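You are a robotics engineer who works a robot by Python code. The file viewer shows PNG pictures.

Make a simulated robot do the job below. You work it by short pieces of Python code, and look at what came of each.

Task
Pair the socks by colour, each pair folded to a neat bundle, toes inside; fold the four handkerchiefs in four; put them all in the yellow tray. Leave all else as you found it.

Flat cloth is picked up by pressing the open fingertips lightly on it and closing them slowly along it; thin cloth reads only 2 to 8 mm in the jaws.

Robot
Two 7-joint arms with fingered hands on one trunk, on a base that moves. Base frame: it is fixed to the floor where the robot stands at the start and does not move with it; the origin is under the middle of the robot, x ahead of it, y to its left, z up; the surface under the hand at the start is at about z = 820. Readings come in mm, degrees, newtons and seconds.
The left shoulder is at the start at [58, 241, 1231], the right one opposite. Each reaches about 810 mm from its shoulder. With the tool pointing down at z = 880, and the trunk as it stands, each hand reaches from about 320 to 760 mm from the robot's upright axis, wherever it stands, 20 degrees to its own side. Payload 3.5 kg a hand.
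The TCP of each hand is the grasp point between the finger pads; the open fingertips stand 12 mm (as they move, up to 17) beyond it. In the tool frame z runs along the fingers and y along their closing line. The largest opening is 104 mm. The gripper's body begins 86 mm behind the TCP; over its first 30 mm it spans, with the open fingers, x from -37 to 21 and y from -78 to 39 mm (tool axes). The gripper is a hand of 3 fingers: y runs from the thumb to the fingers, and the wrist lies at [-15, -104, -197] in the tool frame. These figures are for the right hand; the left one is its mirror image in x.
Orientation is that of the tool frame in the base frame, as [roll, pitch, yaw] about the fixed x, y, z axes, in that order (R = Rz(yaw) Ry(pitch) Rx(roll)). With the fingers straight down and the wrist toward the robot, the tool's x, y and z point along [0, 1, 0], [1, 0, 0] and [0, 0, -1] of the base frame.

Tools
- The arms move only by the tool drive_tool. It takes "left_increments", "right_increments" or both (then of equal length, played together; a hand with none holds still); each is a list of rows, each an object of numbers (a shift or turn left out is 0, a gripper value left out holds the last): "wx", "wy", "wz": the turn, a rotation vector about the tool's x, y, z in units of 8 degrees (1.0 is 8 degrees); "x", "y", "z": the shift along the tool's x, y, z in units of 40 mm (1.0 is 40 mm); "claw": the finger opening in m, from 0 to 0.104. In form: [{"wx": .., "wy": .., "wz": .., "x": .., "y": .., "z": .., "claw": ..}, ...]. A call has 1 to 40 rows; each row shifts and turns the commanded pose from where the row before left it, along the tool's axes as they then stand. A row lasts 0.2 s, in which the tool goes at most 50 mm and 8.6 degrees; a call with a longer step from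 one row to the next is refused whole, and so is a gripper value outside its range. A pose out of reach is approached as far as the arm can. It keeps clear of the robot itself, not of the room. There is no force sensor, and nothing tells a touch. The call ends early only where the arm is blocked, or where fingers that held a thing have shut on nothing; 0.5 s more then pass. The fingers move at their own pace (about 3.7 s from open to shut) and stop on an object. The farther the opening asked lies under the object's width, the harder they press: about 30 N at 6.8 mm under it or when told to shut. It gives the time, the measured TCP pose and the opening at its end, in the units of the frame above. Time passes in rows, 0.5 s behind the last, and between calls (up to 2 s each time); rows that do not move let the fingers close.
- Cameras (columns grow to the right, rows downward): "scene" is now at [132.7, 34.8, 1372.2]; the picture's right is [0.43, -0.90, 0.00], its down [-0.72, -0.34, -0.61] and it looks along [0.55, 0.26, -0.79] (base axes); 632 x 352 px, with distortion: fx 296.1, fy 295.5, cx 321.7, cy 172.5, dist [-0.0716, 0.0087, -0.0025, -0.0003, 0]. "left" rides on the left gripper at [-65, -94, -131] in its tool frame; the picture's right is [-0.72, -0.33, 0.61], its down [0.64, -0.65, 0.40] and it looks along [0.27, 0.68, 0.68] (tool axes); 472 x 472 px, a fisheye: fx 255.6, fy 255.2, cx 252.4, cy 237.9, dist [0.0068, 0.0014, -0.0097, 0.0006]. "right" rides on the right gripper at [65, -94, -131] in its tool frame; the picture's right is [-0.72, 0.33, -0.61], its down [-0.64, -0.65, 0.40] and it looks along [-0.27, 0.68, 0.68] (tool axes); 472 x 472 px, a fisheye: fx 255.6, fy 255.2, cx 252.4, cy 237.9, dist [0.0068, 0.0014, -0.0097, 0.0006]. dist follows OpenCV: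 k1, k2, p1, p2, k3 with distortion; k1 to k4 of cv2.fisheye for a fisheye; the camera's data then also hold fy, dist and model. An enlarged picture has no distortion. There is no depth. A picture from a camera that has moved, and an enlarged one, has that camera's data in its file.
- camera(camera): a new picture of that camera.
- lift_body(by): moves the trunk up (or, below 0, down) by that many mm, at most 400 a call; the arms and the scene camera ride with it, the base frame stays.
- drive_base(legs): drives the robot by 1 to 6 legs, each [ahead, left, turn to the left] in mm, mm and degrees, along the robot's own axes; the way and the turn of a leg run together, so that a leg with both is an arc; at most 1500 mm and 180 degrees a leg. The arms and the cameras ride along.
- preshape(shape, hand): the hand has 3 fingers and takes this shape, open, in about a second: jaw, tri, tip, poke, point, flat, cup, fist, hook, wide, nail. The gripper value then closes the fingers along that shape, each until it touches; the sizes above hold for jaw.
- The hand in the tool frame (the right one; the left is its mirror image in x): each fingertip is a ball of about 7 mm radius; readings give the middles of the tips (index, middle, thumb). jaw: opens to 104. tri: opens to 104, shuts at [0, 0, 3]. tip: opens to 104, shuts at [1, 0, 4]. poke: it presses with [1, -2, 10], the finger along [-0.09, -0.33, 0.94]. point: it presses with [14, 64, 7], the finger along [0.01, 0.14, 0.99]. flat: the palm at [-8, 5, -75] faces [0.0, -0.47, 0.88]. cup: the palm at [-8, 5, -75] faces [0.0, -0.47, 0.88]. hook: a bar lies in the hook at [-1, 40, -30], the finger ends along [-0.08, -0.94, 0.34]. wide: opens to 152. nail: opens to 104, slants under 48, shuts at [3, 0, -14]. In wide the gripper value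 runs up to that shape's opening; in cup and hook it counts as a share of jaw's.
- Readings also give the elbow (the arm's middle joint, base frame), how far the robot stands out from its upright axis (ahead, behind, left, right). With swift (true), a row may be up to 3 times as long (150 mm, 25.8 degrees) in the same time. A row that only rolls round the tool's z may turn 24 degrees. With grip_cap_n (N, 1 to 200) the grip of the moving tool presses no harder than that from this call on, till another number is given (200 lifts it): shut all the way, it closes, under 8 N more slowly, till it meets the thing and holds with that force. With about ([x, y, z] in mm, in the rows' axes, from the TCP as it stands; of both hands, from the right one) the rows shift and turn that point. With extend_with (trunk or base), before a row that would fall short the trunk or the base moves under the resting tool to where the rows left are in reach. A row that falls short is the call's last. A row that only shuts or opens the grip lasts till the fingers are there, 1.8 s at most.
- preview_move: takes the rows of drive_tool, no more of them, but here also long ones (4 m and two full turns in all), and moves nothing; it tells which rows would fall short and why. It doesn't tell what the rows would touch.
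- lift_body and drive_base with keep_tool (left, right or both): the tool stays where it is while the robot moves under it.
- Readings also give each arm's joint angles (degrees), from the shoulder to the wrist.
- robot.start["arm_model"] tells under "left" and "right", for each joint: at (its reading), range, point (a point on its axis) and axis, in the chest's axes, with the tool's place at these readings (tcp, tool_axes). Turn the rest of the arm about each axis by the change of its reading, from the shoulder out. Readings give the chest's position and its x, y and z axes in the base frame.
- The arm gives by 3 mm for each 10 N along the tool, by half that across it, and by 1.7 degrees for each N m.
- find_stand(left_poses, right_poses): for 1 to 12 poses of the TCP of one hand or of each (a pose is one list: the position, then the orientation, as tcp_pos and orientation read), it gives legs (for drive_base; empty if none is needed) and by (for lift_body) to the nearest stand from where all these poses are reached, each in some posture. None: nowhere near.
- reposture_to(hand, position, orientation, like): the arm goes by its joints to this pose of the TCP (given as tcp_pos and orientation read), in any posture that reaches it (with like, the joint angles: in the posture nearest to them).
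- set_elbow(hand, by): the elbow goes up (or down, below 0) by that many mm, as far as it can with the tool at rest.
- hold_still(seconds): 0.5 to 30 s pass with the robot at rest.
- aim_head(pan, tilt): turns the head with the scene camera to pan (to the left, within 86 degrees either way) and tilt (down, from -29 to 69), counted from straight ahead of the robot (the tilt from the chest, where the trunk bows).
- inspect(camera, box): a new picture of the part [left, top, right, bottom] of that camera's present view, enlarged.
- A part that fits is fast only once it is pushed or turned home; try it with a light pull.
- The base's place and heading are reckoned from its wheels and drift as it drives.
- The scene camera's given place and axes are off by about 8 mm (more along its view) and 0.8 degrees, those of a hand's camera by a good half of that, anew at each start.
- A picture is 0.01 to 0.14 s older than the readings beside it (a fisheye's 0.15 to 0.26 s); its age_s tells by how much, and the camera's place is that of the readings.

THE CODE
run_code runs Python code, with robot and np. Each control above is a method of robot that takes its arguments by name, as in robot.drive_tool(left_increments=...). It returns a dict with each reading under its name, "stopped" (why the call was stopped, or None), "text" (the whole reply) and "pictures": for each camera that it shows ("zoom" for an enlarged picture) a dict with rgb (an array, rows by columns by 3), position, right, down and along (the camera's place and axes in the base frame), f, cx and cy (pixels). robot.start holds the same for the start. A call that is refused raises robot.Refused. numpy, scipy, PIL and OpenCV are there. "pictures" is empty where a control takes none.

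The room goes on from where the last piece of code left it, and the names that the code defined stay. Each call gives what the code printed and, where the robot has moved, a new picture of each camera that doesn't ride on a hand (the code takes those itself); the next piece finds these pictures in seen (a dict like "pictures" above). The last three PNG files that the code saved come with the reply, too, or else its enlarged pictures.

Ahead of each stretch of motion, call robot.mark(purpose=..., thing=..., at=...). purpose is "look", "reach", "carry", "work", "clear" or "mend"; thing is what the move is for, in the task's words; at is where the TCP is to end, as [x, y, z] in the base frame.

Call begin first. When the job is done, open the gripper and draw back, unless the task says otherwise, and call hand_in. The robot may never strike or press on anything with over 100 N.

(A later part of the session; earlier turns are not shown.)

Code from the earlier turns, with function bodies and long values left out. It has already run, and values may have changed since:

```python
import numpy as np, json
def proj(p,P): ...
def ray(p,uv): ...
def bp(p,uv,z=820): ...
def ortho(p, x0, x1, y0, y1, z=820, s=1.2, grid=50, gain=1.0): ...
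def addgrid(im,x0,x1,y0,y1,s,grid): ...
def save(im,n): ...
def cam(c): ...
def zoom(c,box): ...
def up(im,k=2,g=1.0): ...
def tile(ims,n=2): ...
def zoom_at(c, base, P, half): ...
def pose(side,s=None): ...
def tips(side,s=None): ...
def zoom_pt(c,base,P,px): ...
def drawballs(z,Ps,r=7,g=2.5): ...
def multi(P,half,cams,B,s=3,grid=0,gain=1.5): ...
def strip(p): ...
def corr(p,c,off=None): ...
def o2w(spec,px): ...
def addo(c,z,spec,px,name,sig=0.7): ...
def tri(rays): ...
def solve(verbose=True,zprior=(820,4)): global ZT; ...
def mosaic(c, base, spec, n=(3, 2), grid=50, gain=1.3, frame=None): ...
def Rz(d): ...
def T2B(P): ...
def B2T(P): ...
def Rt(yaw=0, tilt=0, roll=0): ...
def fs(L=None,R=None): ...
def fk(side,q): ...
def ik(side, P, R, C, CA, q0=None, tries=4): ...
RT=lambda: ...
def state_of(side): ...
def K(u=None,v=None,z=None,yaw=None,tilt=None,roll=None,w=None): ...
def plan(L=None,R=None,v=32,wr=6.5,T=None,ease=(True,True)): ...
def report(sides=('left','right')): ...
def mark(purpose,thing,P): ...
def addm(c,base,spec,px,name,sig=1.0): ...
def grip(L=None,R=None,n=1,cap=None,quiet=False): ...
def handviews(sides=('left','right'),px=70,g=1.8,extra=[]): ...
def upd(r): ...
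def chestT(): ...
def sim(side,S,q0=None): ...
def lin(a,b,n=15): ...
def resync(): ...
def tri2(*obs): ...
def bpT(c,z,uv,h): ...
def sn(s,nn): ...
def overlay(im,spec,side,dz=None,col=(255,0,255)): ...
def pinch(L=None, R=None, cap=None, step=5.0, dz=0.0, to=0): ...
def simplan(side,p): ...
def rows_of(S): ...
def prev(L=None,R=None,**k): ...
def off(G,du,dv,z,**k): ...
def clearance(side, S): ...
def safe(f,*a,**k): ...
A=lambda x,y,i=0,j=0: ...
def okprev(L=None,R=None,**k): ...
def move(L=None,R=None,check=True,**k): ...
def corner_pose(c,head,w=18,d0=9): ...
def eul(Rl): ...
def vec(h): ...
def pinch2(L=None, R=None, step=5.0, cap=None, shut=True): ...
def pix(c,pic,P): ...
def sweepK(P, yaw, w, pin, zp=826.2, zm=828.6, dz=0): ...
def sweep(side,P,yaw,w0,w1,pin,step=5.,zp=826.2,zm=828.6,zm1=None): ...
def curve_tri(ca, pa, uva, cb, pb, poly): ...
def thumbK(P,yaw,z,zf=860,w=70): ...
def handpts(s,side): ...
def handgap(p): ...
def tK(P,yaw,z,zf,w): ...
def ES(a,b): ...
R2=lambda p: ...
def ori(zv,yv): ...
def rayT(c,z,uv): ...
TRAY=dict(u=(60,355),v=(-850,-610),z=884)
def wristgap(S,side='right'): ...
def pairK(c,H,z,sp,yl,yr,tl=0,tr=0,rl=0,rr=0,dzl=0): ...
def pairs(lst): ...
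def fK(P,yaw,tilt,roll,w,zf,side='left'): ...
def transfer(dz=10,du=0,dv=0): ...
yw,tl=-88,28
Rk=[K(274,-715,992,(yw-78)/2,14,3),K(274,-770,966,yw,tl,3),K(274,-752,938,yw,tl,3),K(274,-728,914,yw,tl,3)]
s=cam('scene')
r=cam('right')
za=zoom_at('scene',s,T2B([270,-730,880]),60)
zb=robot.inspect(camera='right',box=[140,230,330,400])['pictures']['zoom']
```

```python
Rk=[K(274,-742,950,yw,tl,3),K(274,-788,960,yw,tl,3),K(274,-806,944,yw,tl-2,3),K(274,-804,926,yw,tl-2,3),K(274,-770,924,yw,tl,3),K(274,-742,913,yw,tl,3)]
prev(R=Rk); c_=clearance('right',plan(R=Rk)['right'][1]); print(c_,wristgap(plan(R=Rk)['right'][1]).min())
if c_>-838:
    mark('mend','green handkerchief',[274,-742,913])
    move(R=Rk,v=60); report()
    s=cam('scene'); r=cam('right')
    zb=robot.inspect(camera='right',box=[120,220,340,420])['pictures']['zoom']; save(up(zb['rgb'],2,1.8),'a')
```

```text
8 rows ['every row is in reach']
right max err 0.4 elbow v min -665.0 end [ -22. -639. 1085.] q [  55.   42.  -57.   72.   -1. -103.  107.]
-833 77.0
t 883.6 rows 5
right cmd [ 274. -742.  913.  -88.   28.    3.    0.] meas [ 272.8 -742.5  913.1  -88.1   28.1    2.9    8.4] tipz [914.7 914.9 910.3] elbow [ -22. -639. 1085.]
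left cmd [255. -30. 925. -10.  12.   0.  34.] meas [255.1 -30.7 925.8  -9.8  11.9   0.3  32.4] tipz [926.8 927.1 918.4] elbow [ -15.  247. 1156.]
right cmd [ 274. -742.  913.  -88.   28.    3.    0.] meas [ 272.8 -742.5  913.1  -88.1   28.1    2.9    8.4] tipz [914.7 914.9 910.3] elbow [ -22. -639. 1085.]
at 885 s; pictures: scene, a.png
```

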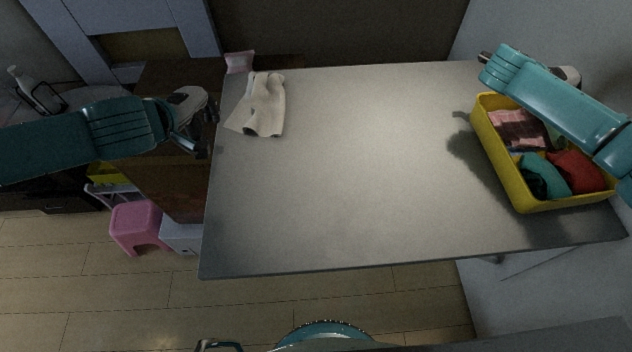

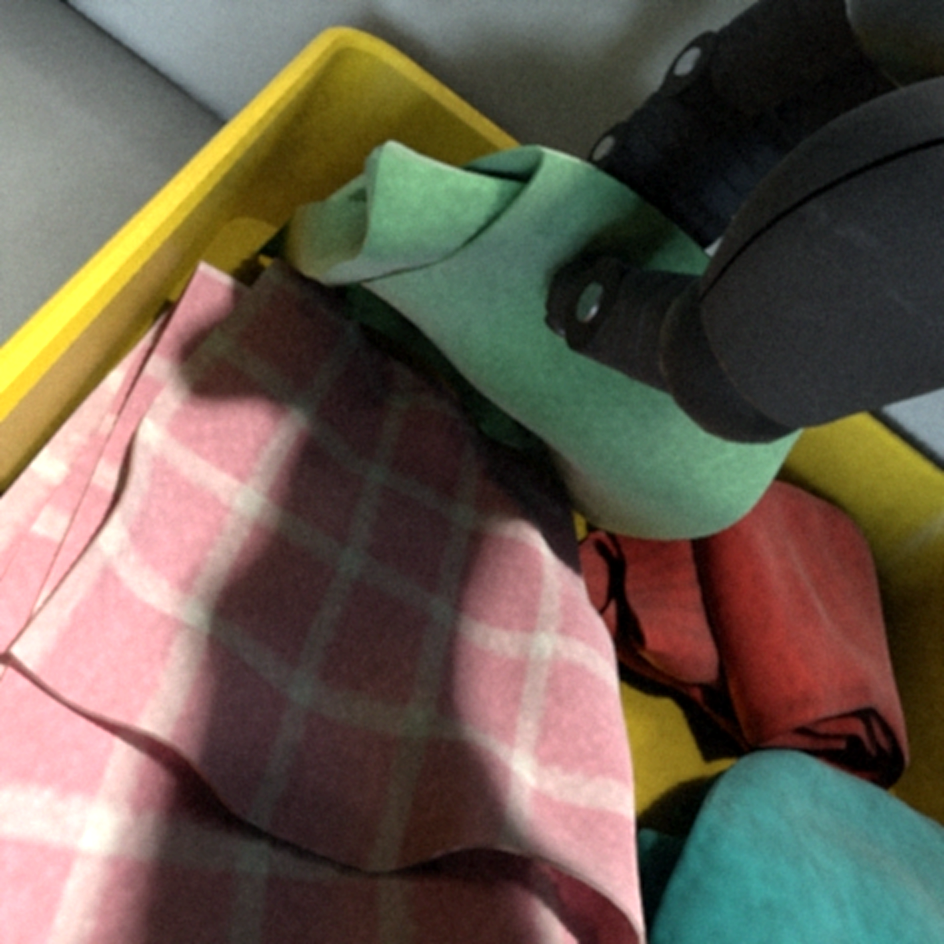

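```python
Rk=[K(274,-712,901,yw,24,3),K(274,-687,879,yw,16,2),K(274,-676,856,yw,6,1)]
prev(R=Rk)
mark('carry','green handkerchief',[274,-676,850])
move(R=Rk,v=55); report()
s=cam('scene'); r=cam('right')
za=zoom_at('scene',s,T2B([270,-720,850]),60); save(up(za['rgb'],2,1.8),'a'); save(up(r['rgb'],2,1.5),'b')
```

```text
6 rows ['every row is in reach']
right max err 0.4 elbow v min -639.0 end [ -18. -622. 1070.] q [ 52.  38. -49.  69.  14. -99. 105.]
t 888.7 rows 5
right cmd [ 274. -676.  856.  -88.    6.    1.    0.] meas [ 273.6 -676.8  856.7  -88.     6.1    0.7    8.4] tipz [854.5 854.9 854.8] elbow [ -17. -623. 1072.]
left cmd [255. -30. 925. -10.  12.   0.  34.] meas [255.1 -30.7 925.7  -9.8  11.9   0.3  32.4] tipz [926.7 927.  918.3] elbow [ -15.  247. 1157.]
right cmd [ 274. -676.  856.  -88.    6.    1.    0.] meas [ 273.6 -676.8  856.7  -88.     6.1    0.7    8.4] tipz [854.5 854.9 854.8] elbow [ -17. -623. 1072.]
at 889 s; pictures: scene, a.png, b.png
```

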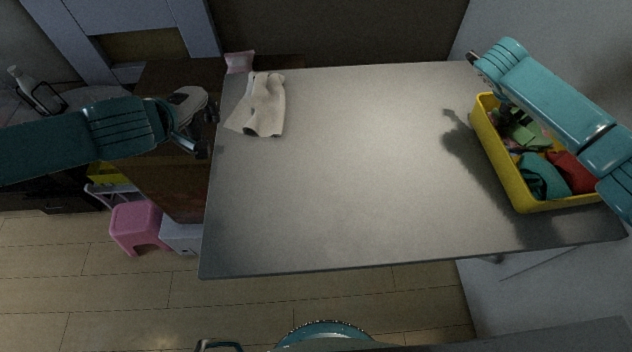

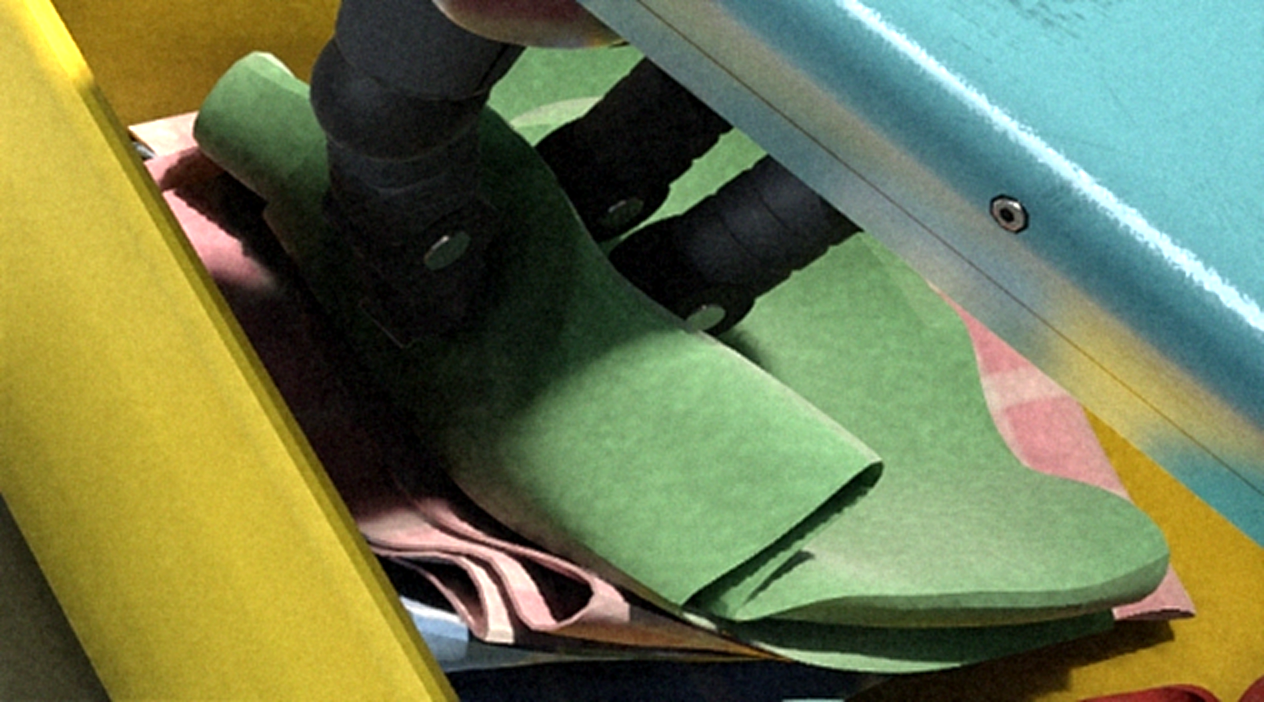

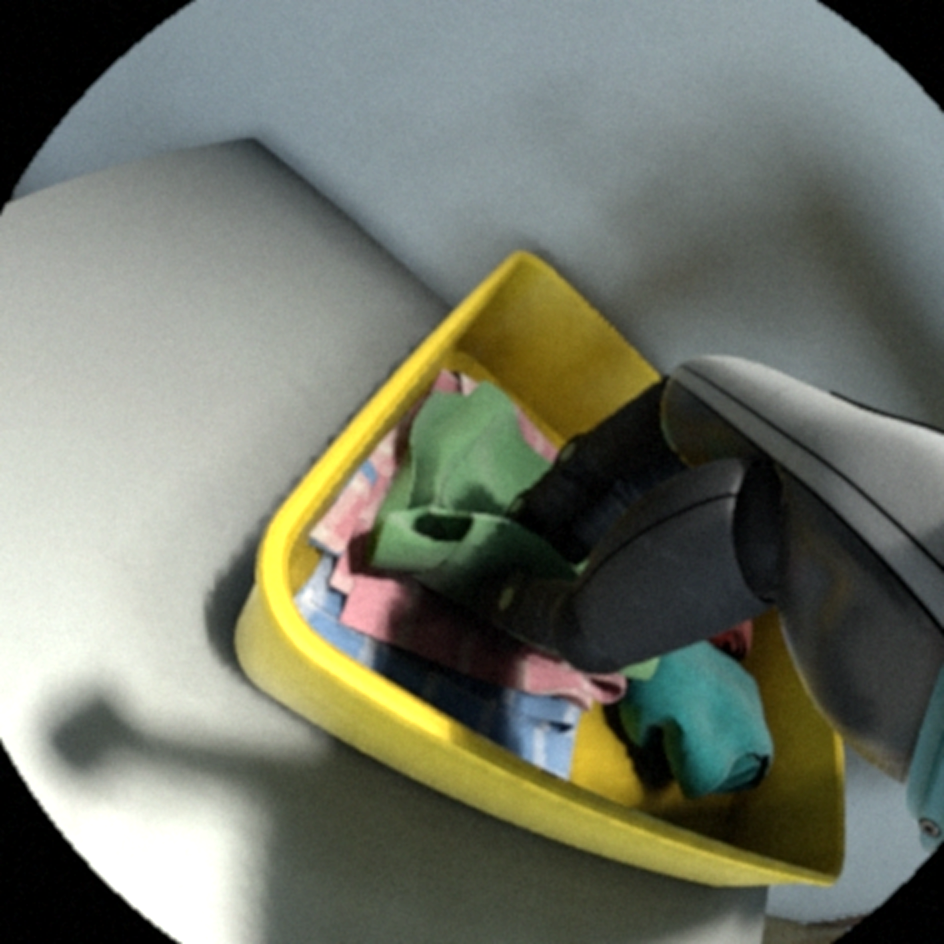

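```python
mark('clear','green handkerchief',[274,-668,915])
move(R=[K(274,-678,848,yw,-4,0)],v=30); report()
pinch2(R=(1,24)); report()
Rk=[fK((274,-676),yw,-18,0,24,858,'right'),fK((274,-668),yw,-24,0,24,870,'right'),fK((274,-668),yw,-20,0,24,915,'right')]
for k in Rk:
    Rm=Rt(*k[3:6]); print((np.array(k[:3])+Rm@np.array([0,-20.5,3])).round(), (np.array(k[:3])+Rm@np.array([0,-50,-45])).round())
try: move(R=Rk,v=45)
except RuntimeError:
    resync(); move(R=Rk[1:],v=45)
s=cam('scene'); r=cam('right')
za=zoom_at('scene',s,T2B([270,-710,850]),60); save(up(za['rgb'],2,1.8),'a'); save(up(r['rgb'],2,1.5),'b')
```

```text
t 890.2 rows 3
right cmd [ 274. -678.  848.  -88.   -4.    0.    0.] meas [ 273.3 -678.1  848.4  -87.9   -4.    -0.     8.4] tipz [844.6 844.9 847.6] elbow [ -20. -629. 1076.]
left cmd [255. -30. 925. -10.  12.   0.  34.] meas [255.  -30.5 925.6  -9.8  11.9   0.3  32.4] tipz [926.6 926.9 918.2] elbow [ -15.  247. 1157.]
right cmd [ 274. -678.  848.  -88.   -4.    0.    0.] meas [ 273.3 -678.1  848.4  -87.9   -4.    -0.     8.4] tipz [844.6 844.9 847.6] elbow [ -20. -629. 1076.]
t 891.6
right cmd [ 273.6 -666.   848.   -88.    -4.     0.    24. ] meas [ 273.1 -666.6  847.9  -88.    -3.9    0.    21.4] tipz [842.9 842.9 846.6] elbow [ -19. -626. 1073.]
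left cmd [255. -30. 925. -10.  12.   0.  34.] meas [255.2 -30.5 925.7  -9.8  11.9   0.3  32.4] tipz [926.7 927.  918.3] elbow [ -15.  247. 1157.]
right cmd [ 273.6 -666.   848.   -88.    -4.     0.    24. ] meas [ 273.1 -666.6  847.9  -88.    -3.9    0.    21.4] tipz [842.9 842.9 846.6] elbow [ -19. -626. 1073.]
[ 275. -639.  871.] [ 275. -626.  926.]
[ 275. -632.  887.] [ 275. -625.  943.]
[ 275. -631.  930.] [ 275. -620.  985.]
t 893.4 rows 6
right cmd [ 275.9 -651.5  925.4  -88.   -20.     0.    24. ] meas [ 275.5 -652.3  925.3  -88.1  -20.    -0.1   21.6] tipz [914.6 915.1 929.6] elbow [ -16. -646. 1104.]
at 893 s; pictures: scene, a.png, b.png
```

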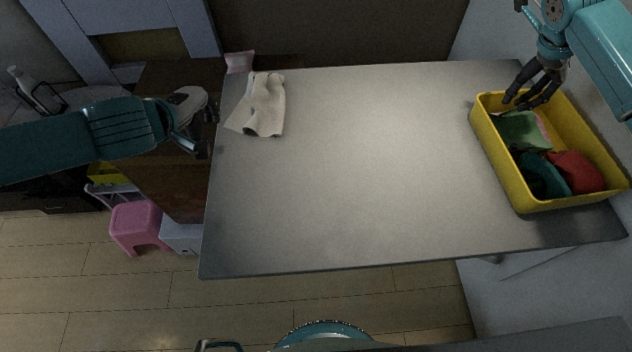

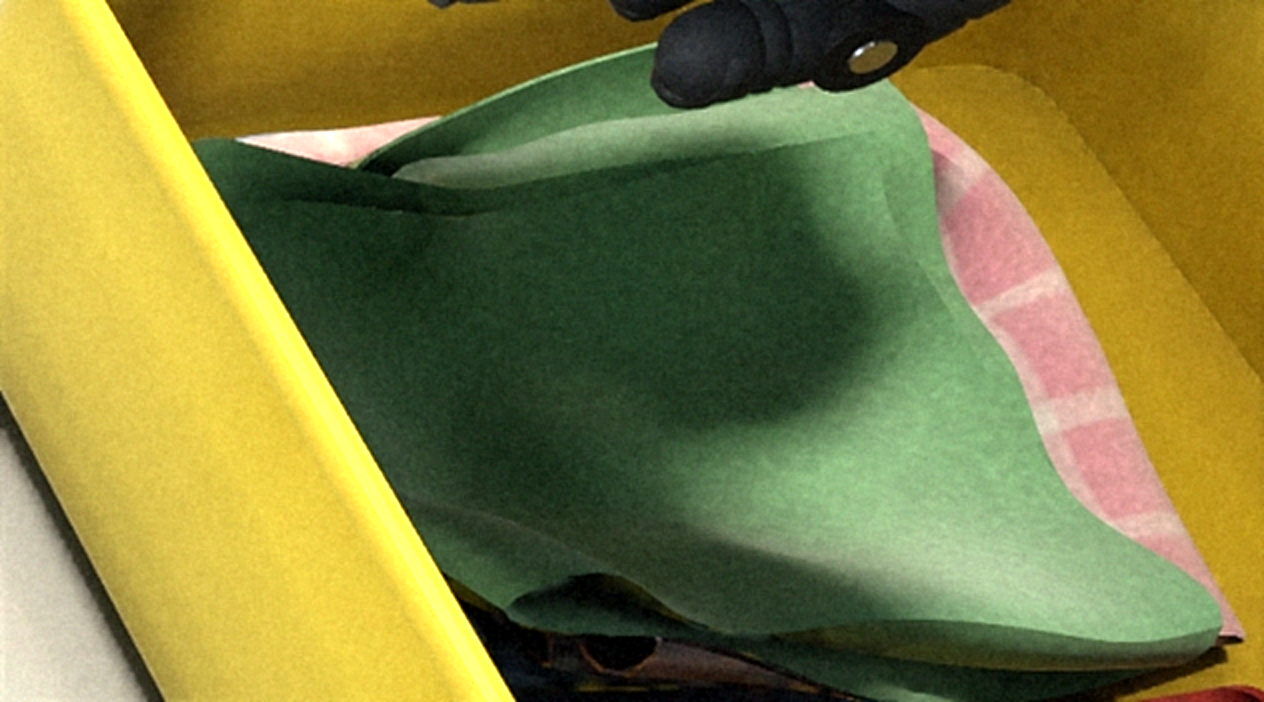

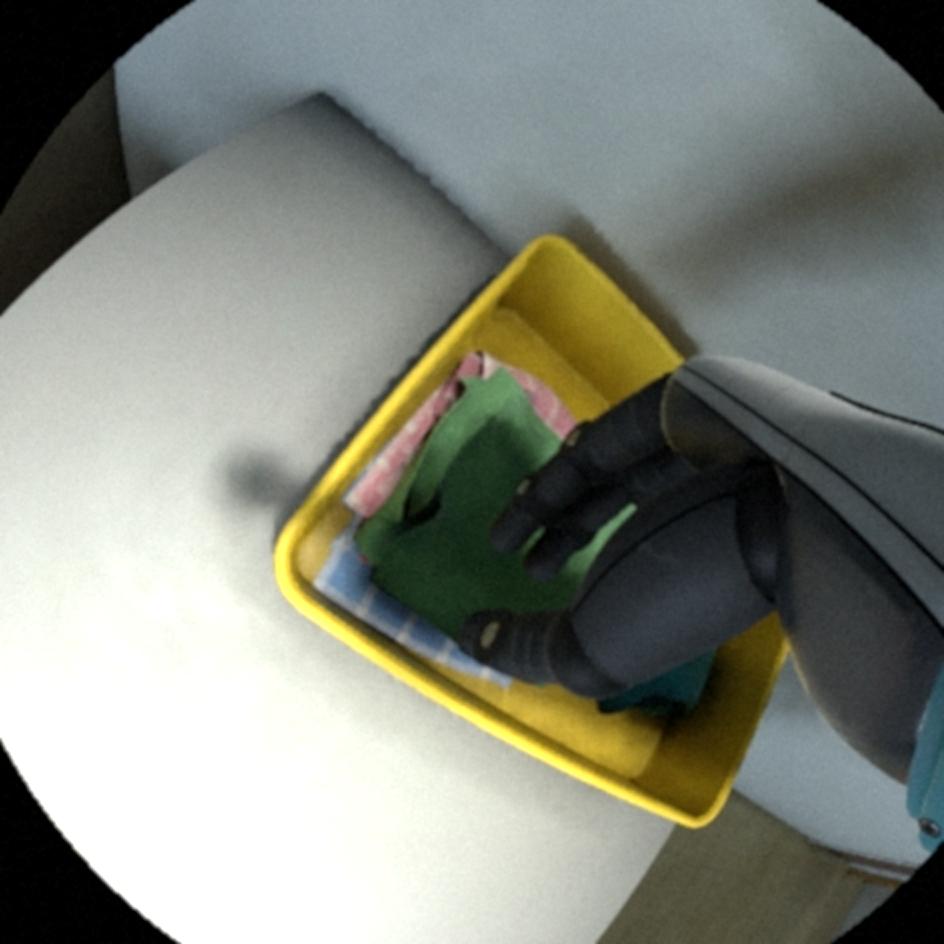

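```python
spT=(-20,400,-900,-560,882,2.2)
save(mosaic('scene',s,spT,n=(2,2),frame=T2B,gain=1.3,grid=50),'a'); save(mosaic('right',r,spT,n=(2,2),frame=T2B,gain=1.3,grid=50),'b')
print(robot.start['pictures'].keys()); p0=robot.start['pictures']['scene']; save(up(p0['rgb'],2,1.2),'c')
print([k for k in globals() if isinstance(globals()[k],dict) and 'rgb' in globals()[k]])
```

```text
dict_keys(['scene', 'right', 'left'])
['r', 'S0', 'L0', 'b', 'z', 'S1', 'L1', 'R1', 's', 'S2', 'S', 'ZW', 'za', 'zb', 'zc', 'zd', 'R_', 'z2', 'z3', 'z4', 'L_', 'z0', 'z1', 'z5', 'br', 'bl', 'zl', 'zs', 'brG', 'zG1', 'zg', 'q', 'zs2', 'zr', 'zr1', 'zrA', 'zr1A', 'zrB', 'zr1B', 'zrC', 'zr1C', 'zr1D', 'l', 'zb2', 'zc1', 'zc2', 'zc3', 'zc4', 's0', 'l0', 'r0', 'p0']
at 893 s; pictures: a.png, b.png, c.png
```

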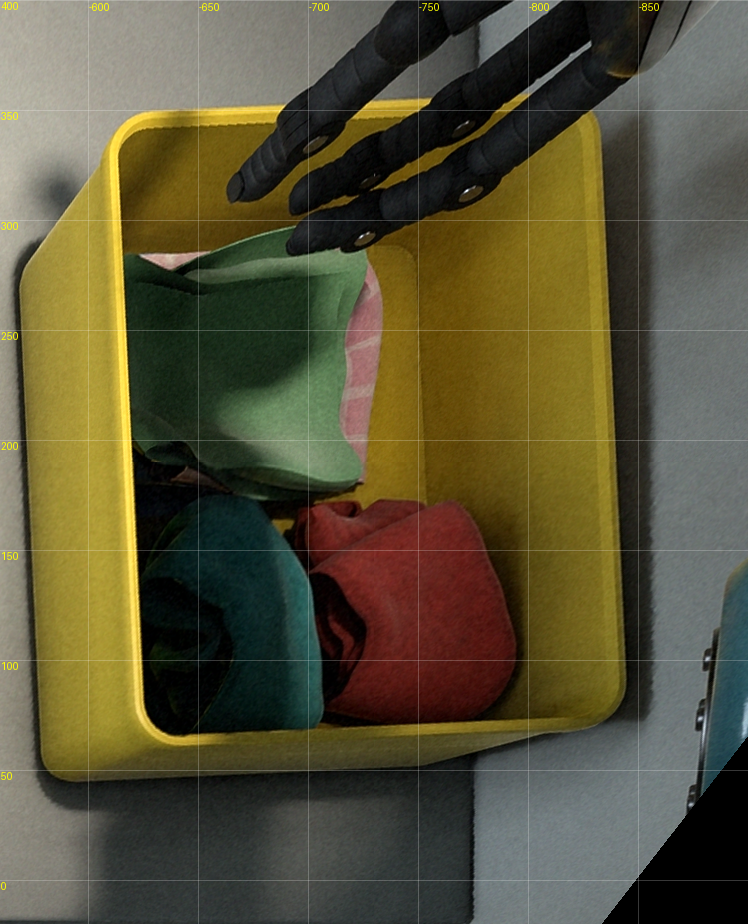

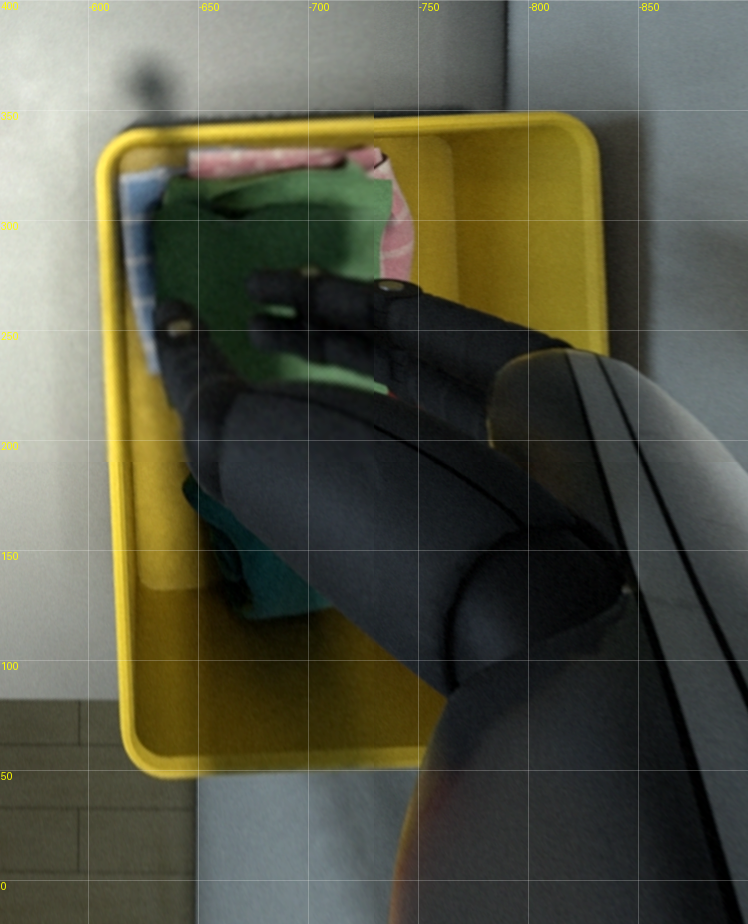

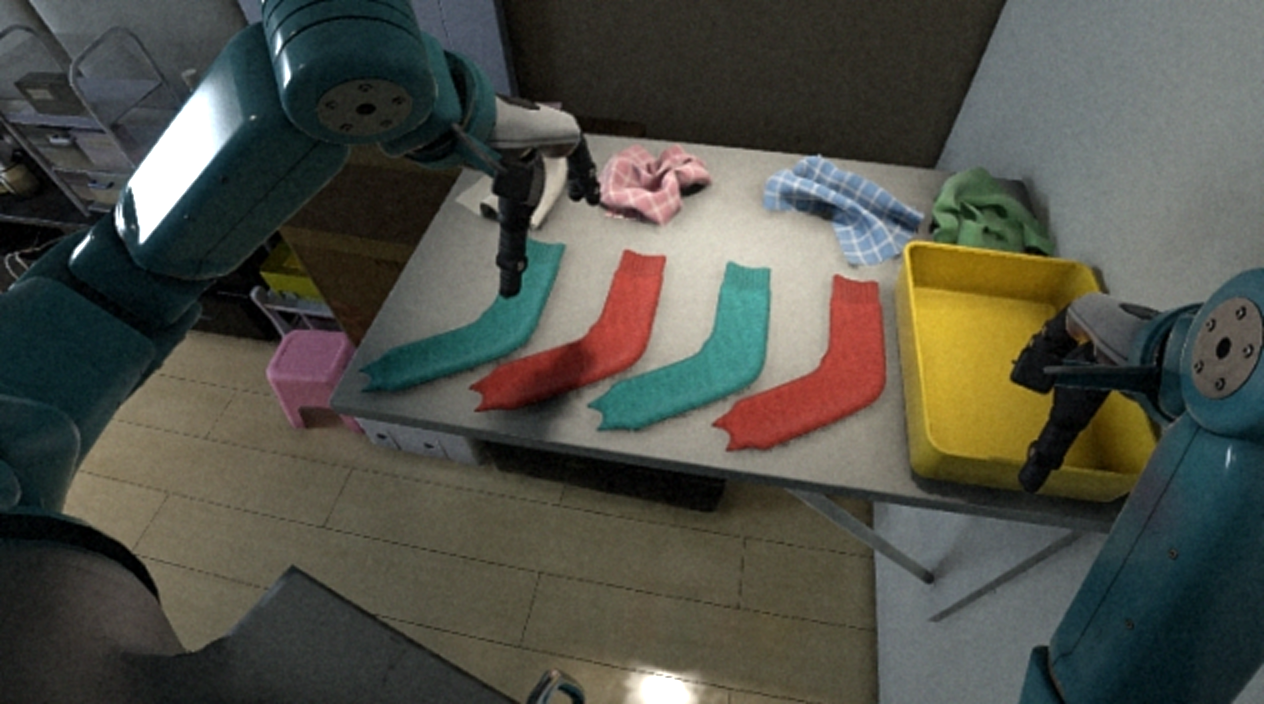

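```python
Rk=[K(225,-625,915,-87.5,-8,0,w=30),K(190,-615.5,900,-87.5,-3,0,w=30),K(190,-615.5,870,-87.5,-3,0,w=30)]
prev(R=Rk); print(wristgap(plan(R=Rk)['right'][1]).min())
mark('mend','yellow tray',[190,-615,870])
move(R=Rk,v=80); report()
r=cam('right'); s=cam('scene'); za=zoom_at('scene',s,T2B([190,-615,875]),40); save(up(za['rgb'],2,1.4),'a'); save(up(r['rgb'],2,1.3),'b')
```

```text
6 rows ['every row is in reach']
right max err 0.4 elbow v min -679.0 end [ -64. -675. 1087.] q [  47.   51.  -53.   99.   33. -109.  121.]
102.0
t 894.8 rows 5
right cmd [ 190.  -615.5  870.   -87.5   -3.     0.    30. ] meas [ 189.3 -616.1  869.3  -87.6   -3.1   -0.1   27.8] tipz [864.4 864.7 867.4] elbow [ -71. -664. 1063.]
left cmd [255. -30. 925. -10.  12.   0.  34.] meas [255.3 -30.6 925.6  -9.8  11.9   0.3  32.4] tipz [926.6 926.9 918.2] elbow [ -15.  247. 1157.]
right cmd [ 190.  -615.5  870.   -87.5   -3.     0.    30. ] meas [ 189.3 -616.1  869.3  -87.6   -3.1   -0.1   27.8] tipz [864.4 864.7 867.4] elbow [ -71. -664. 1063.]
at 895 s; pictures: scene, a.png, b.png
```

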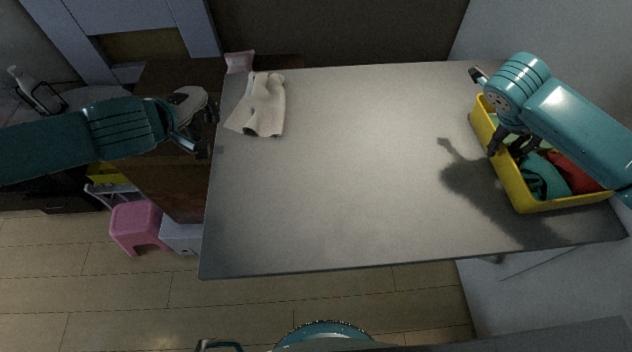

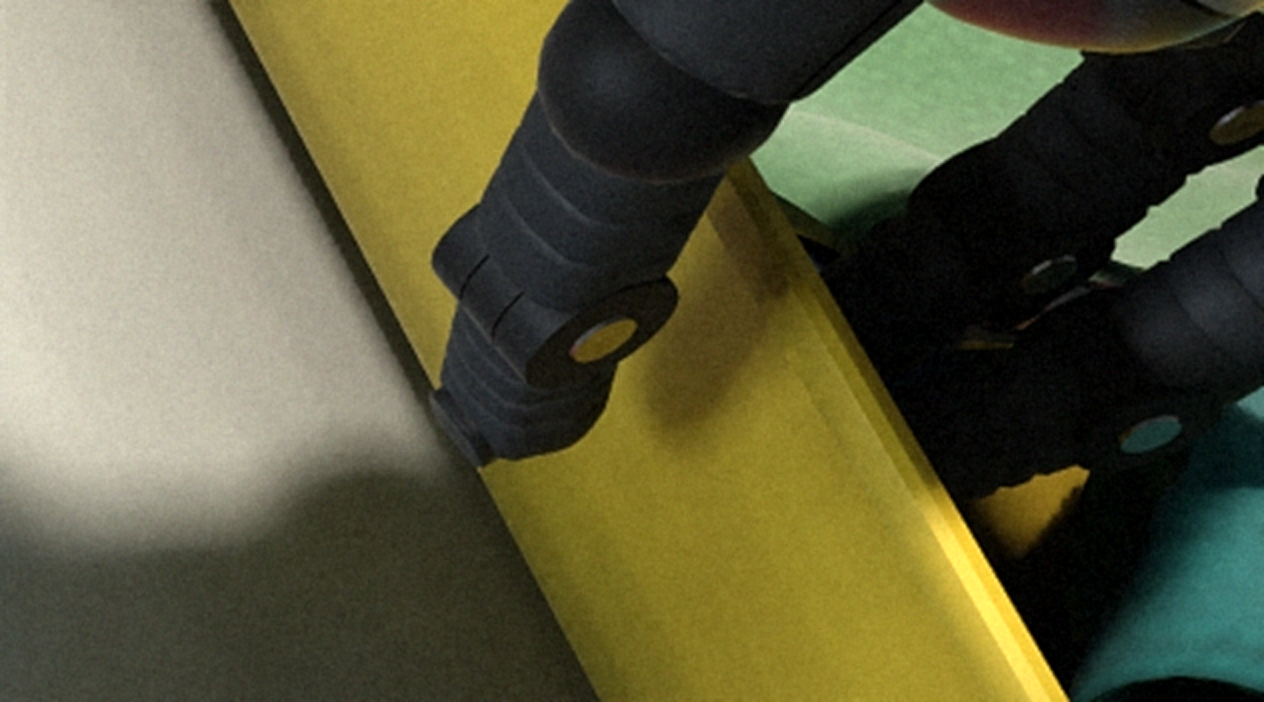

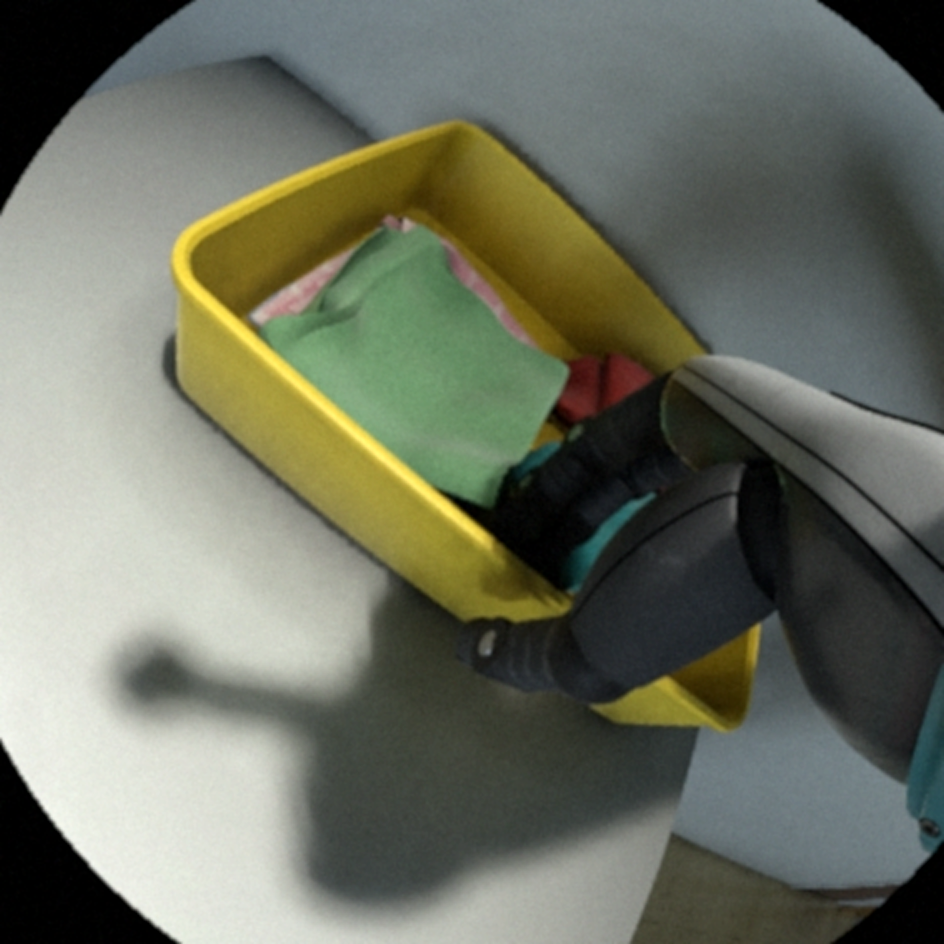

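```python
Rk=[K(142,-622,870,-89.6,-3,0)]
prev(R=Rk)
pinch(R=0,cap=25,step=8); report()
move(R=Rk,v=30,wr=5); report()
s=cam('scene'); r=cam('right')
save(mosaic('scene',s,spT,n=(2,2),frame=T2B,gain=1.3,grid=50),'a'); save(mosaic('right',r,spT,n=(2,2),frame=T2B,gain=1.3,grid=50),'b')
```

```text
3 rows ['every row is in reach']
right max err 0.4 elbow v min -690.0 end [-102. -690. 1077.] q [  35.   55.  -44.  110.   31. -113.  124.]
t 897.1
right cmd [ 190.  -615.5  870.   -87.5   -3.     0.     0. ] meas [ 189.8 -615.9  870.3  -87.5   -3.     0.     9.2] tipz [867.8 867.5 871.1] elbow [ -71. -664. 1064.]
left cmd [255. -30. 925. -10.  12.   0.  34.] meas [255.3 -30.5 925.6  -9.8  11.9   0.3  32.4] tipz [926.6 926.9 918.2] elbow [ -15.  247. 1157.]
right cmd [ 190.  -615.5  870.   -87.5   -3.     0.     0. ] meas [ 189.8 -615.9  870.3  -87.5   -3.     0.     9.2] tipz [867.8 867.5 871.1] elbow [ -71. -664. 1064.]
t 898.3 rows 4
right cmd [ 142.  -622.   870.   -89.6   -3.     0.     0. ] meas [ 141.2 -622.   870.5  -89.5   -2.7    0.1    8.6] tipz [868.2 868.6 870.7] elbow [-107. -685. 1067.]
left cmd [255. -30. 925. -10.  12.   0.  34.] meas [255.2 -30.4 925.7  -9.8  12.    0.2  32.4] tipz [926.8 927.1 918.3] elbow [ -15.  247. 1157.]
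right cmd [ 142.  -622.   870.   -89.6   -3.     0.     0. ] meas [ 141.2 -622.   870.5  -89.5   -2.7    0.1    8.6] tipz [868.2 868.6 870.7] elbow [-107. -685. 1067.]
at 899 s; pictures: scene, a.png, b.png
```

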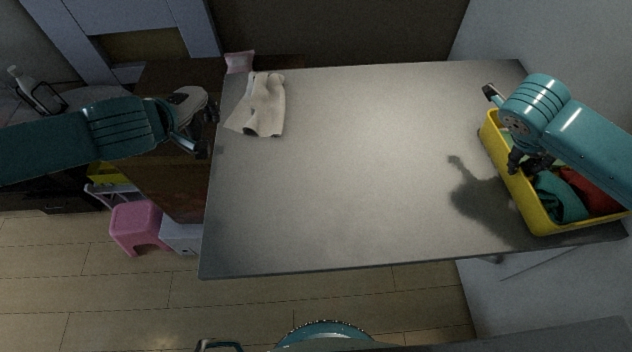

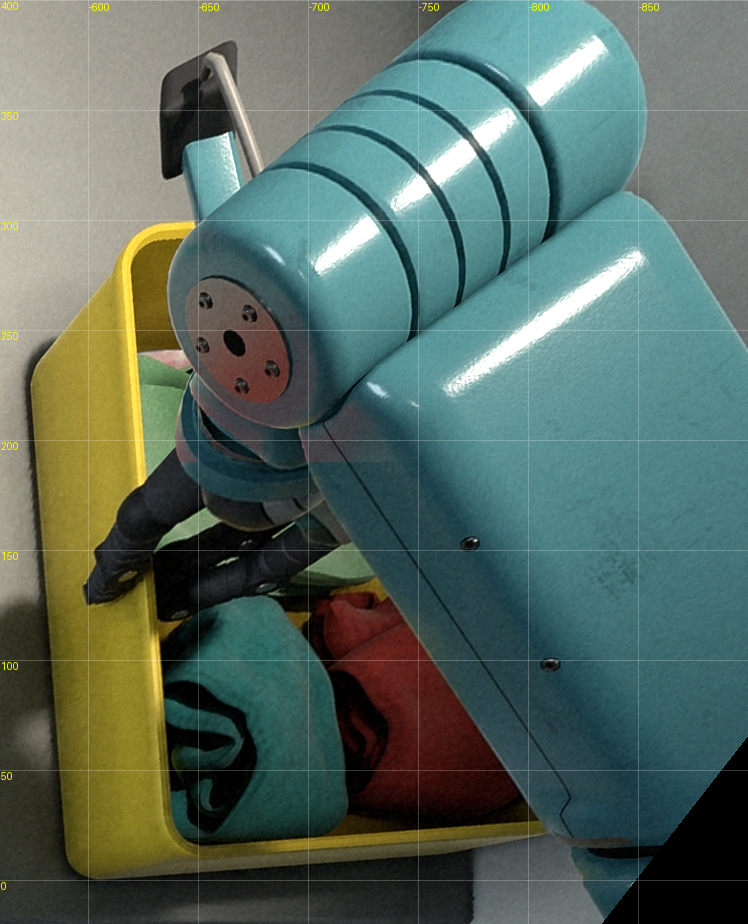

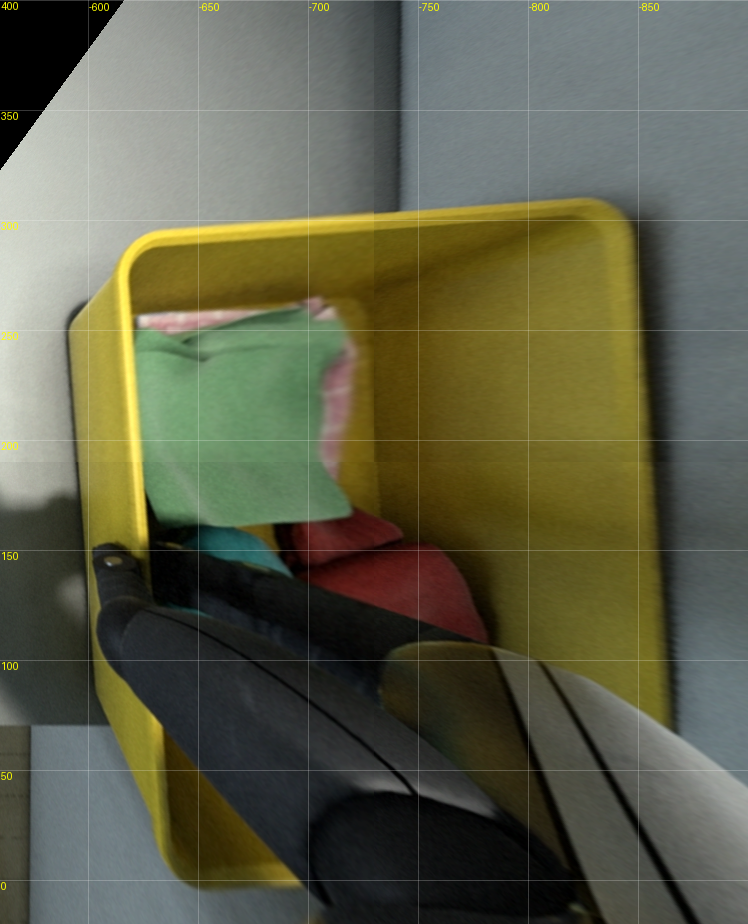

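```python
print(TRAY)
mark('clear','yellow tray',[215,-470,960])
try: move(R=[K(w=26)],v=30)
except RuntimeError: resync()
Rk=[K(143,-622,915,-85,-3,0,w=28),K(200,-500,960,-20,0,0,w=34)]
prev(R=Rk); move(R=Rk,v=110,wr=45); report()
s=cam('scene'); r=cam('right'); l=cam('left')
za=zoom_at('scene',s,T2B([215,-720,850]),58); save(up(za['rgb'],2,1.4),'a')
zw=zoom_at('scene',s,T2B([420,-95,830]),72); save(up(zw['rgb'],2,1.2),'b')
zl=zoom_at('left',l,T2B([410,-95,830]),70); save(up(zl['rgb'],2,1.4),'c')
```

```text
{'u': (60, 355), 'v': (-850, -610), 'z': 884}
t 900.5 rows 2
right cmd [ 142.  -622.   870.   -89.6   -3.     0.    26. ] meas [ 141.2 -622.2  870.4  -89.6   -2.8   -0.1   26. ] tipz [865.  864.7 868. ] elbow [-106. -685. 1067.]
13 rows ['every row is in reach']
right max err 0.4 elbow v min -713.0 end [ -70. -702. 1131.] q [ 56.  60. -58. 125.  36. -89.  77.]
t 904.3 rows 17
right cmd [ 200. -500.  960.  -20.    0.    0.   34.] meas [ 199.9 -500.2  959.5  -20.    -0.1   -0.3   34. ] tipz [955.  954.7 957.4] elbow [ -72. -698. 1118.]
left cmd [255. -30. 925. -10.  12.   0.  34.] meas [255.2 -30.5 925.8  -9.8  12.    0.3  32.4] tipz [926.9 927.2 918.4] elbow [ -15.  247. 1156.]
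right cmd [ 200. -500.  960.  -20.    0.    0.   34.] meas [ 199.9 -500.2  959.5  -20.    -0.1   -0.3   34. ] tipz [955.  954.7 957.4] elbow [ -72. -698. 1118.]
at 904 s; pictures: scene, a.png, b.png, c.png
```

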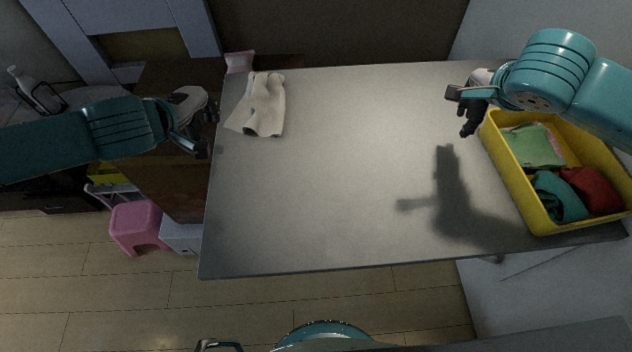

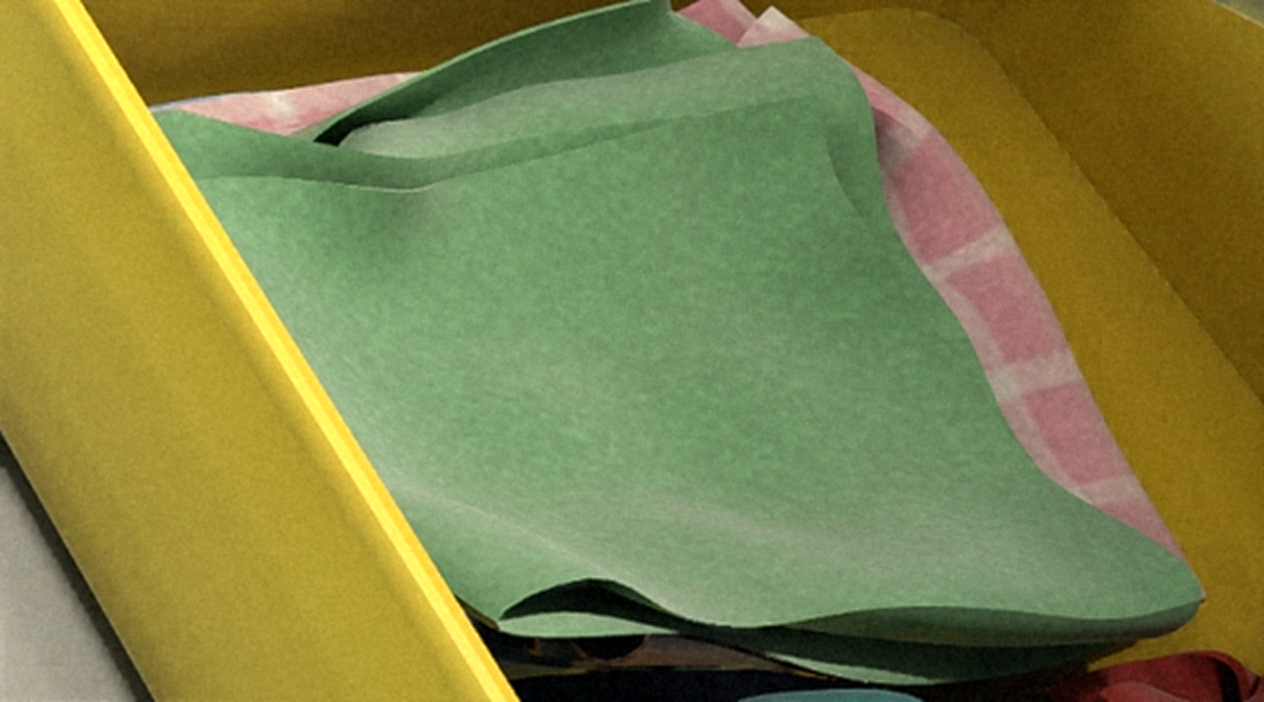

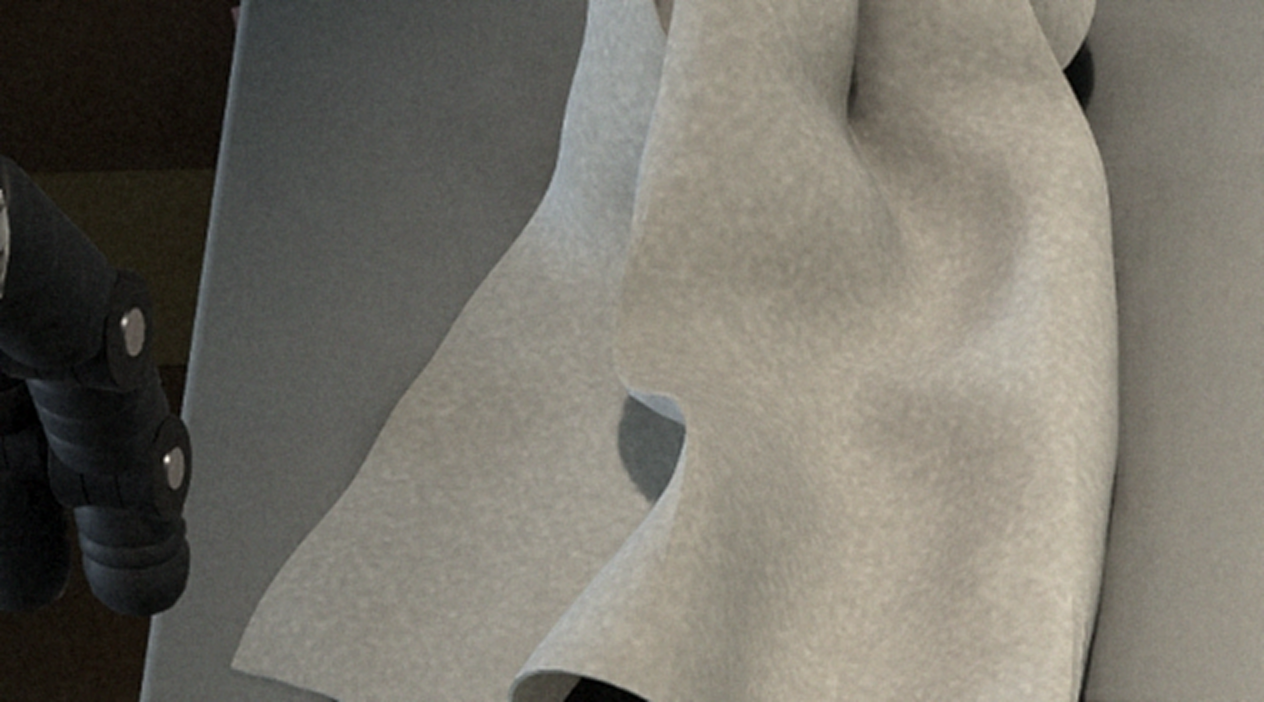

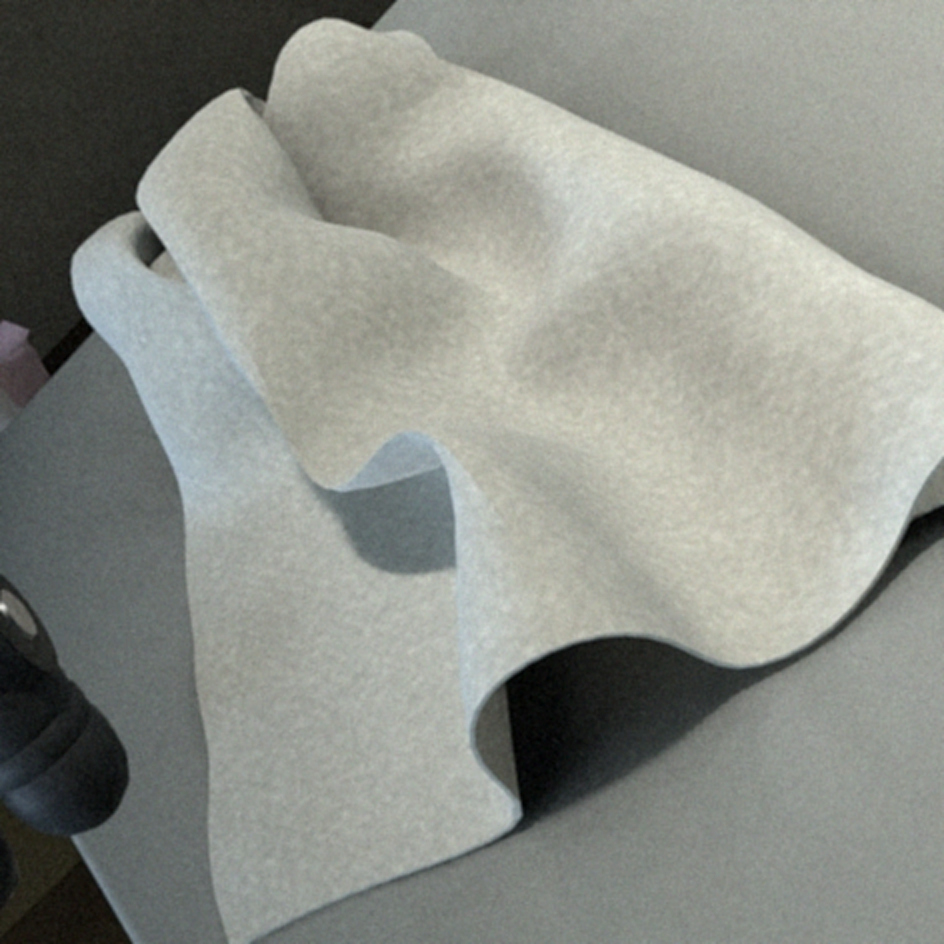

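```python
TRAY.update(u=(8,312),v=(-860,-612))
spW=(280,570,-220,40,822,3.2)
save(mosaic('scene',s,spW,n=(2,2),frame=T2B,gain=1.2,grid=25),'a'); save(mosaic('left',l,spW,n=(2,2),frame=T2B,gain=1.3,grid=25),'b')
zl2=zoom_at('left',l,T2B([322,-140,826]),30); save(up(zl2['rgb'],2,1.4),'c')
```

```text
at 904 s; pictures: a.png, b.png, c.png
```

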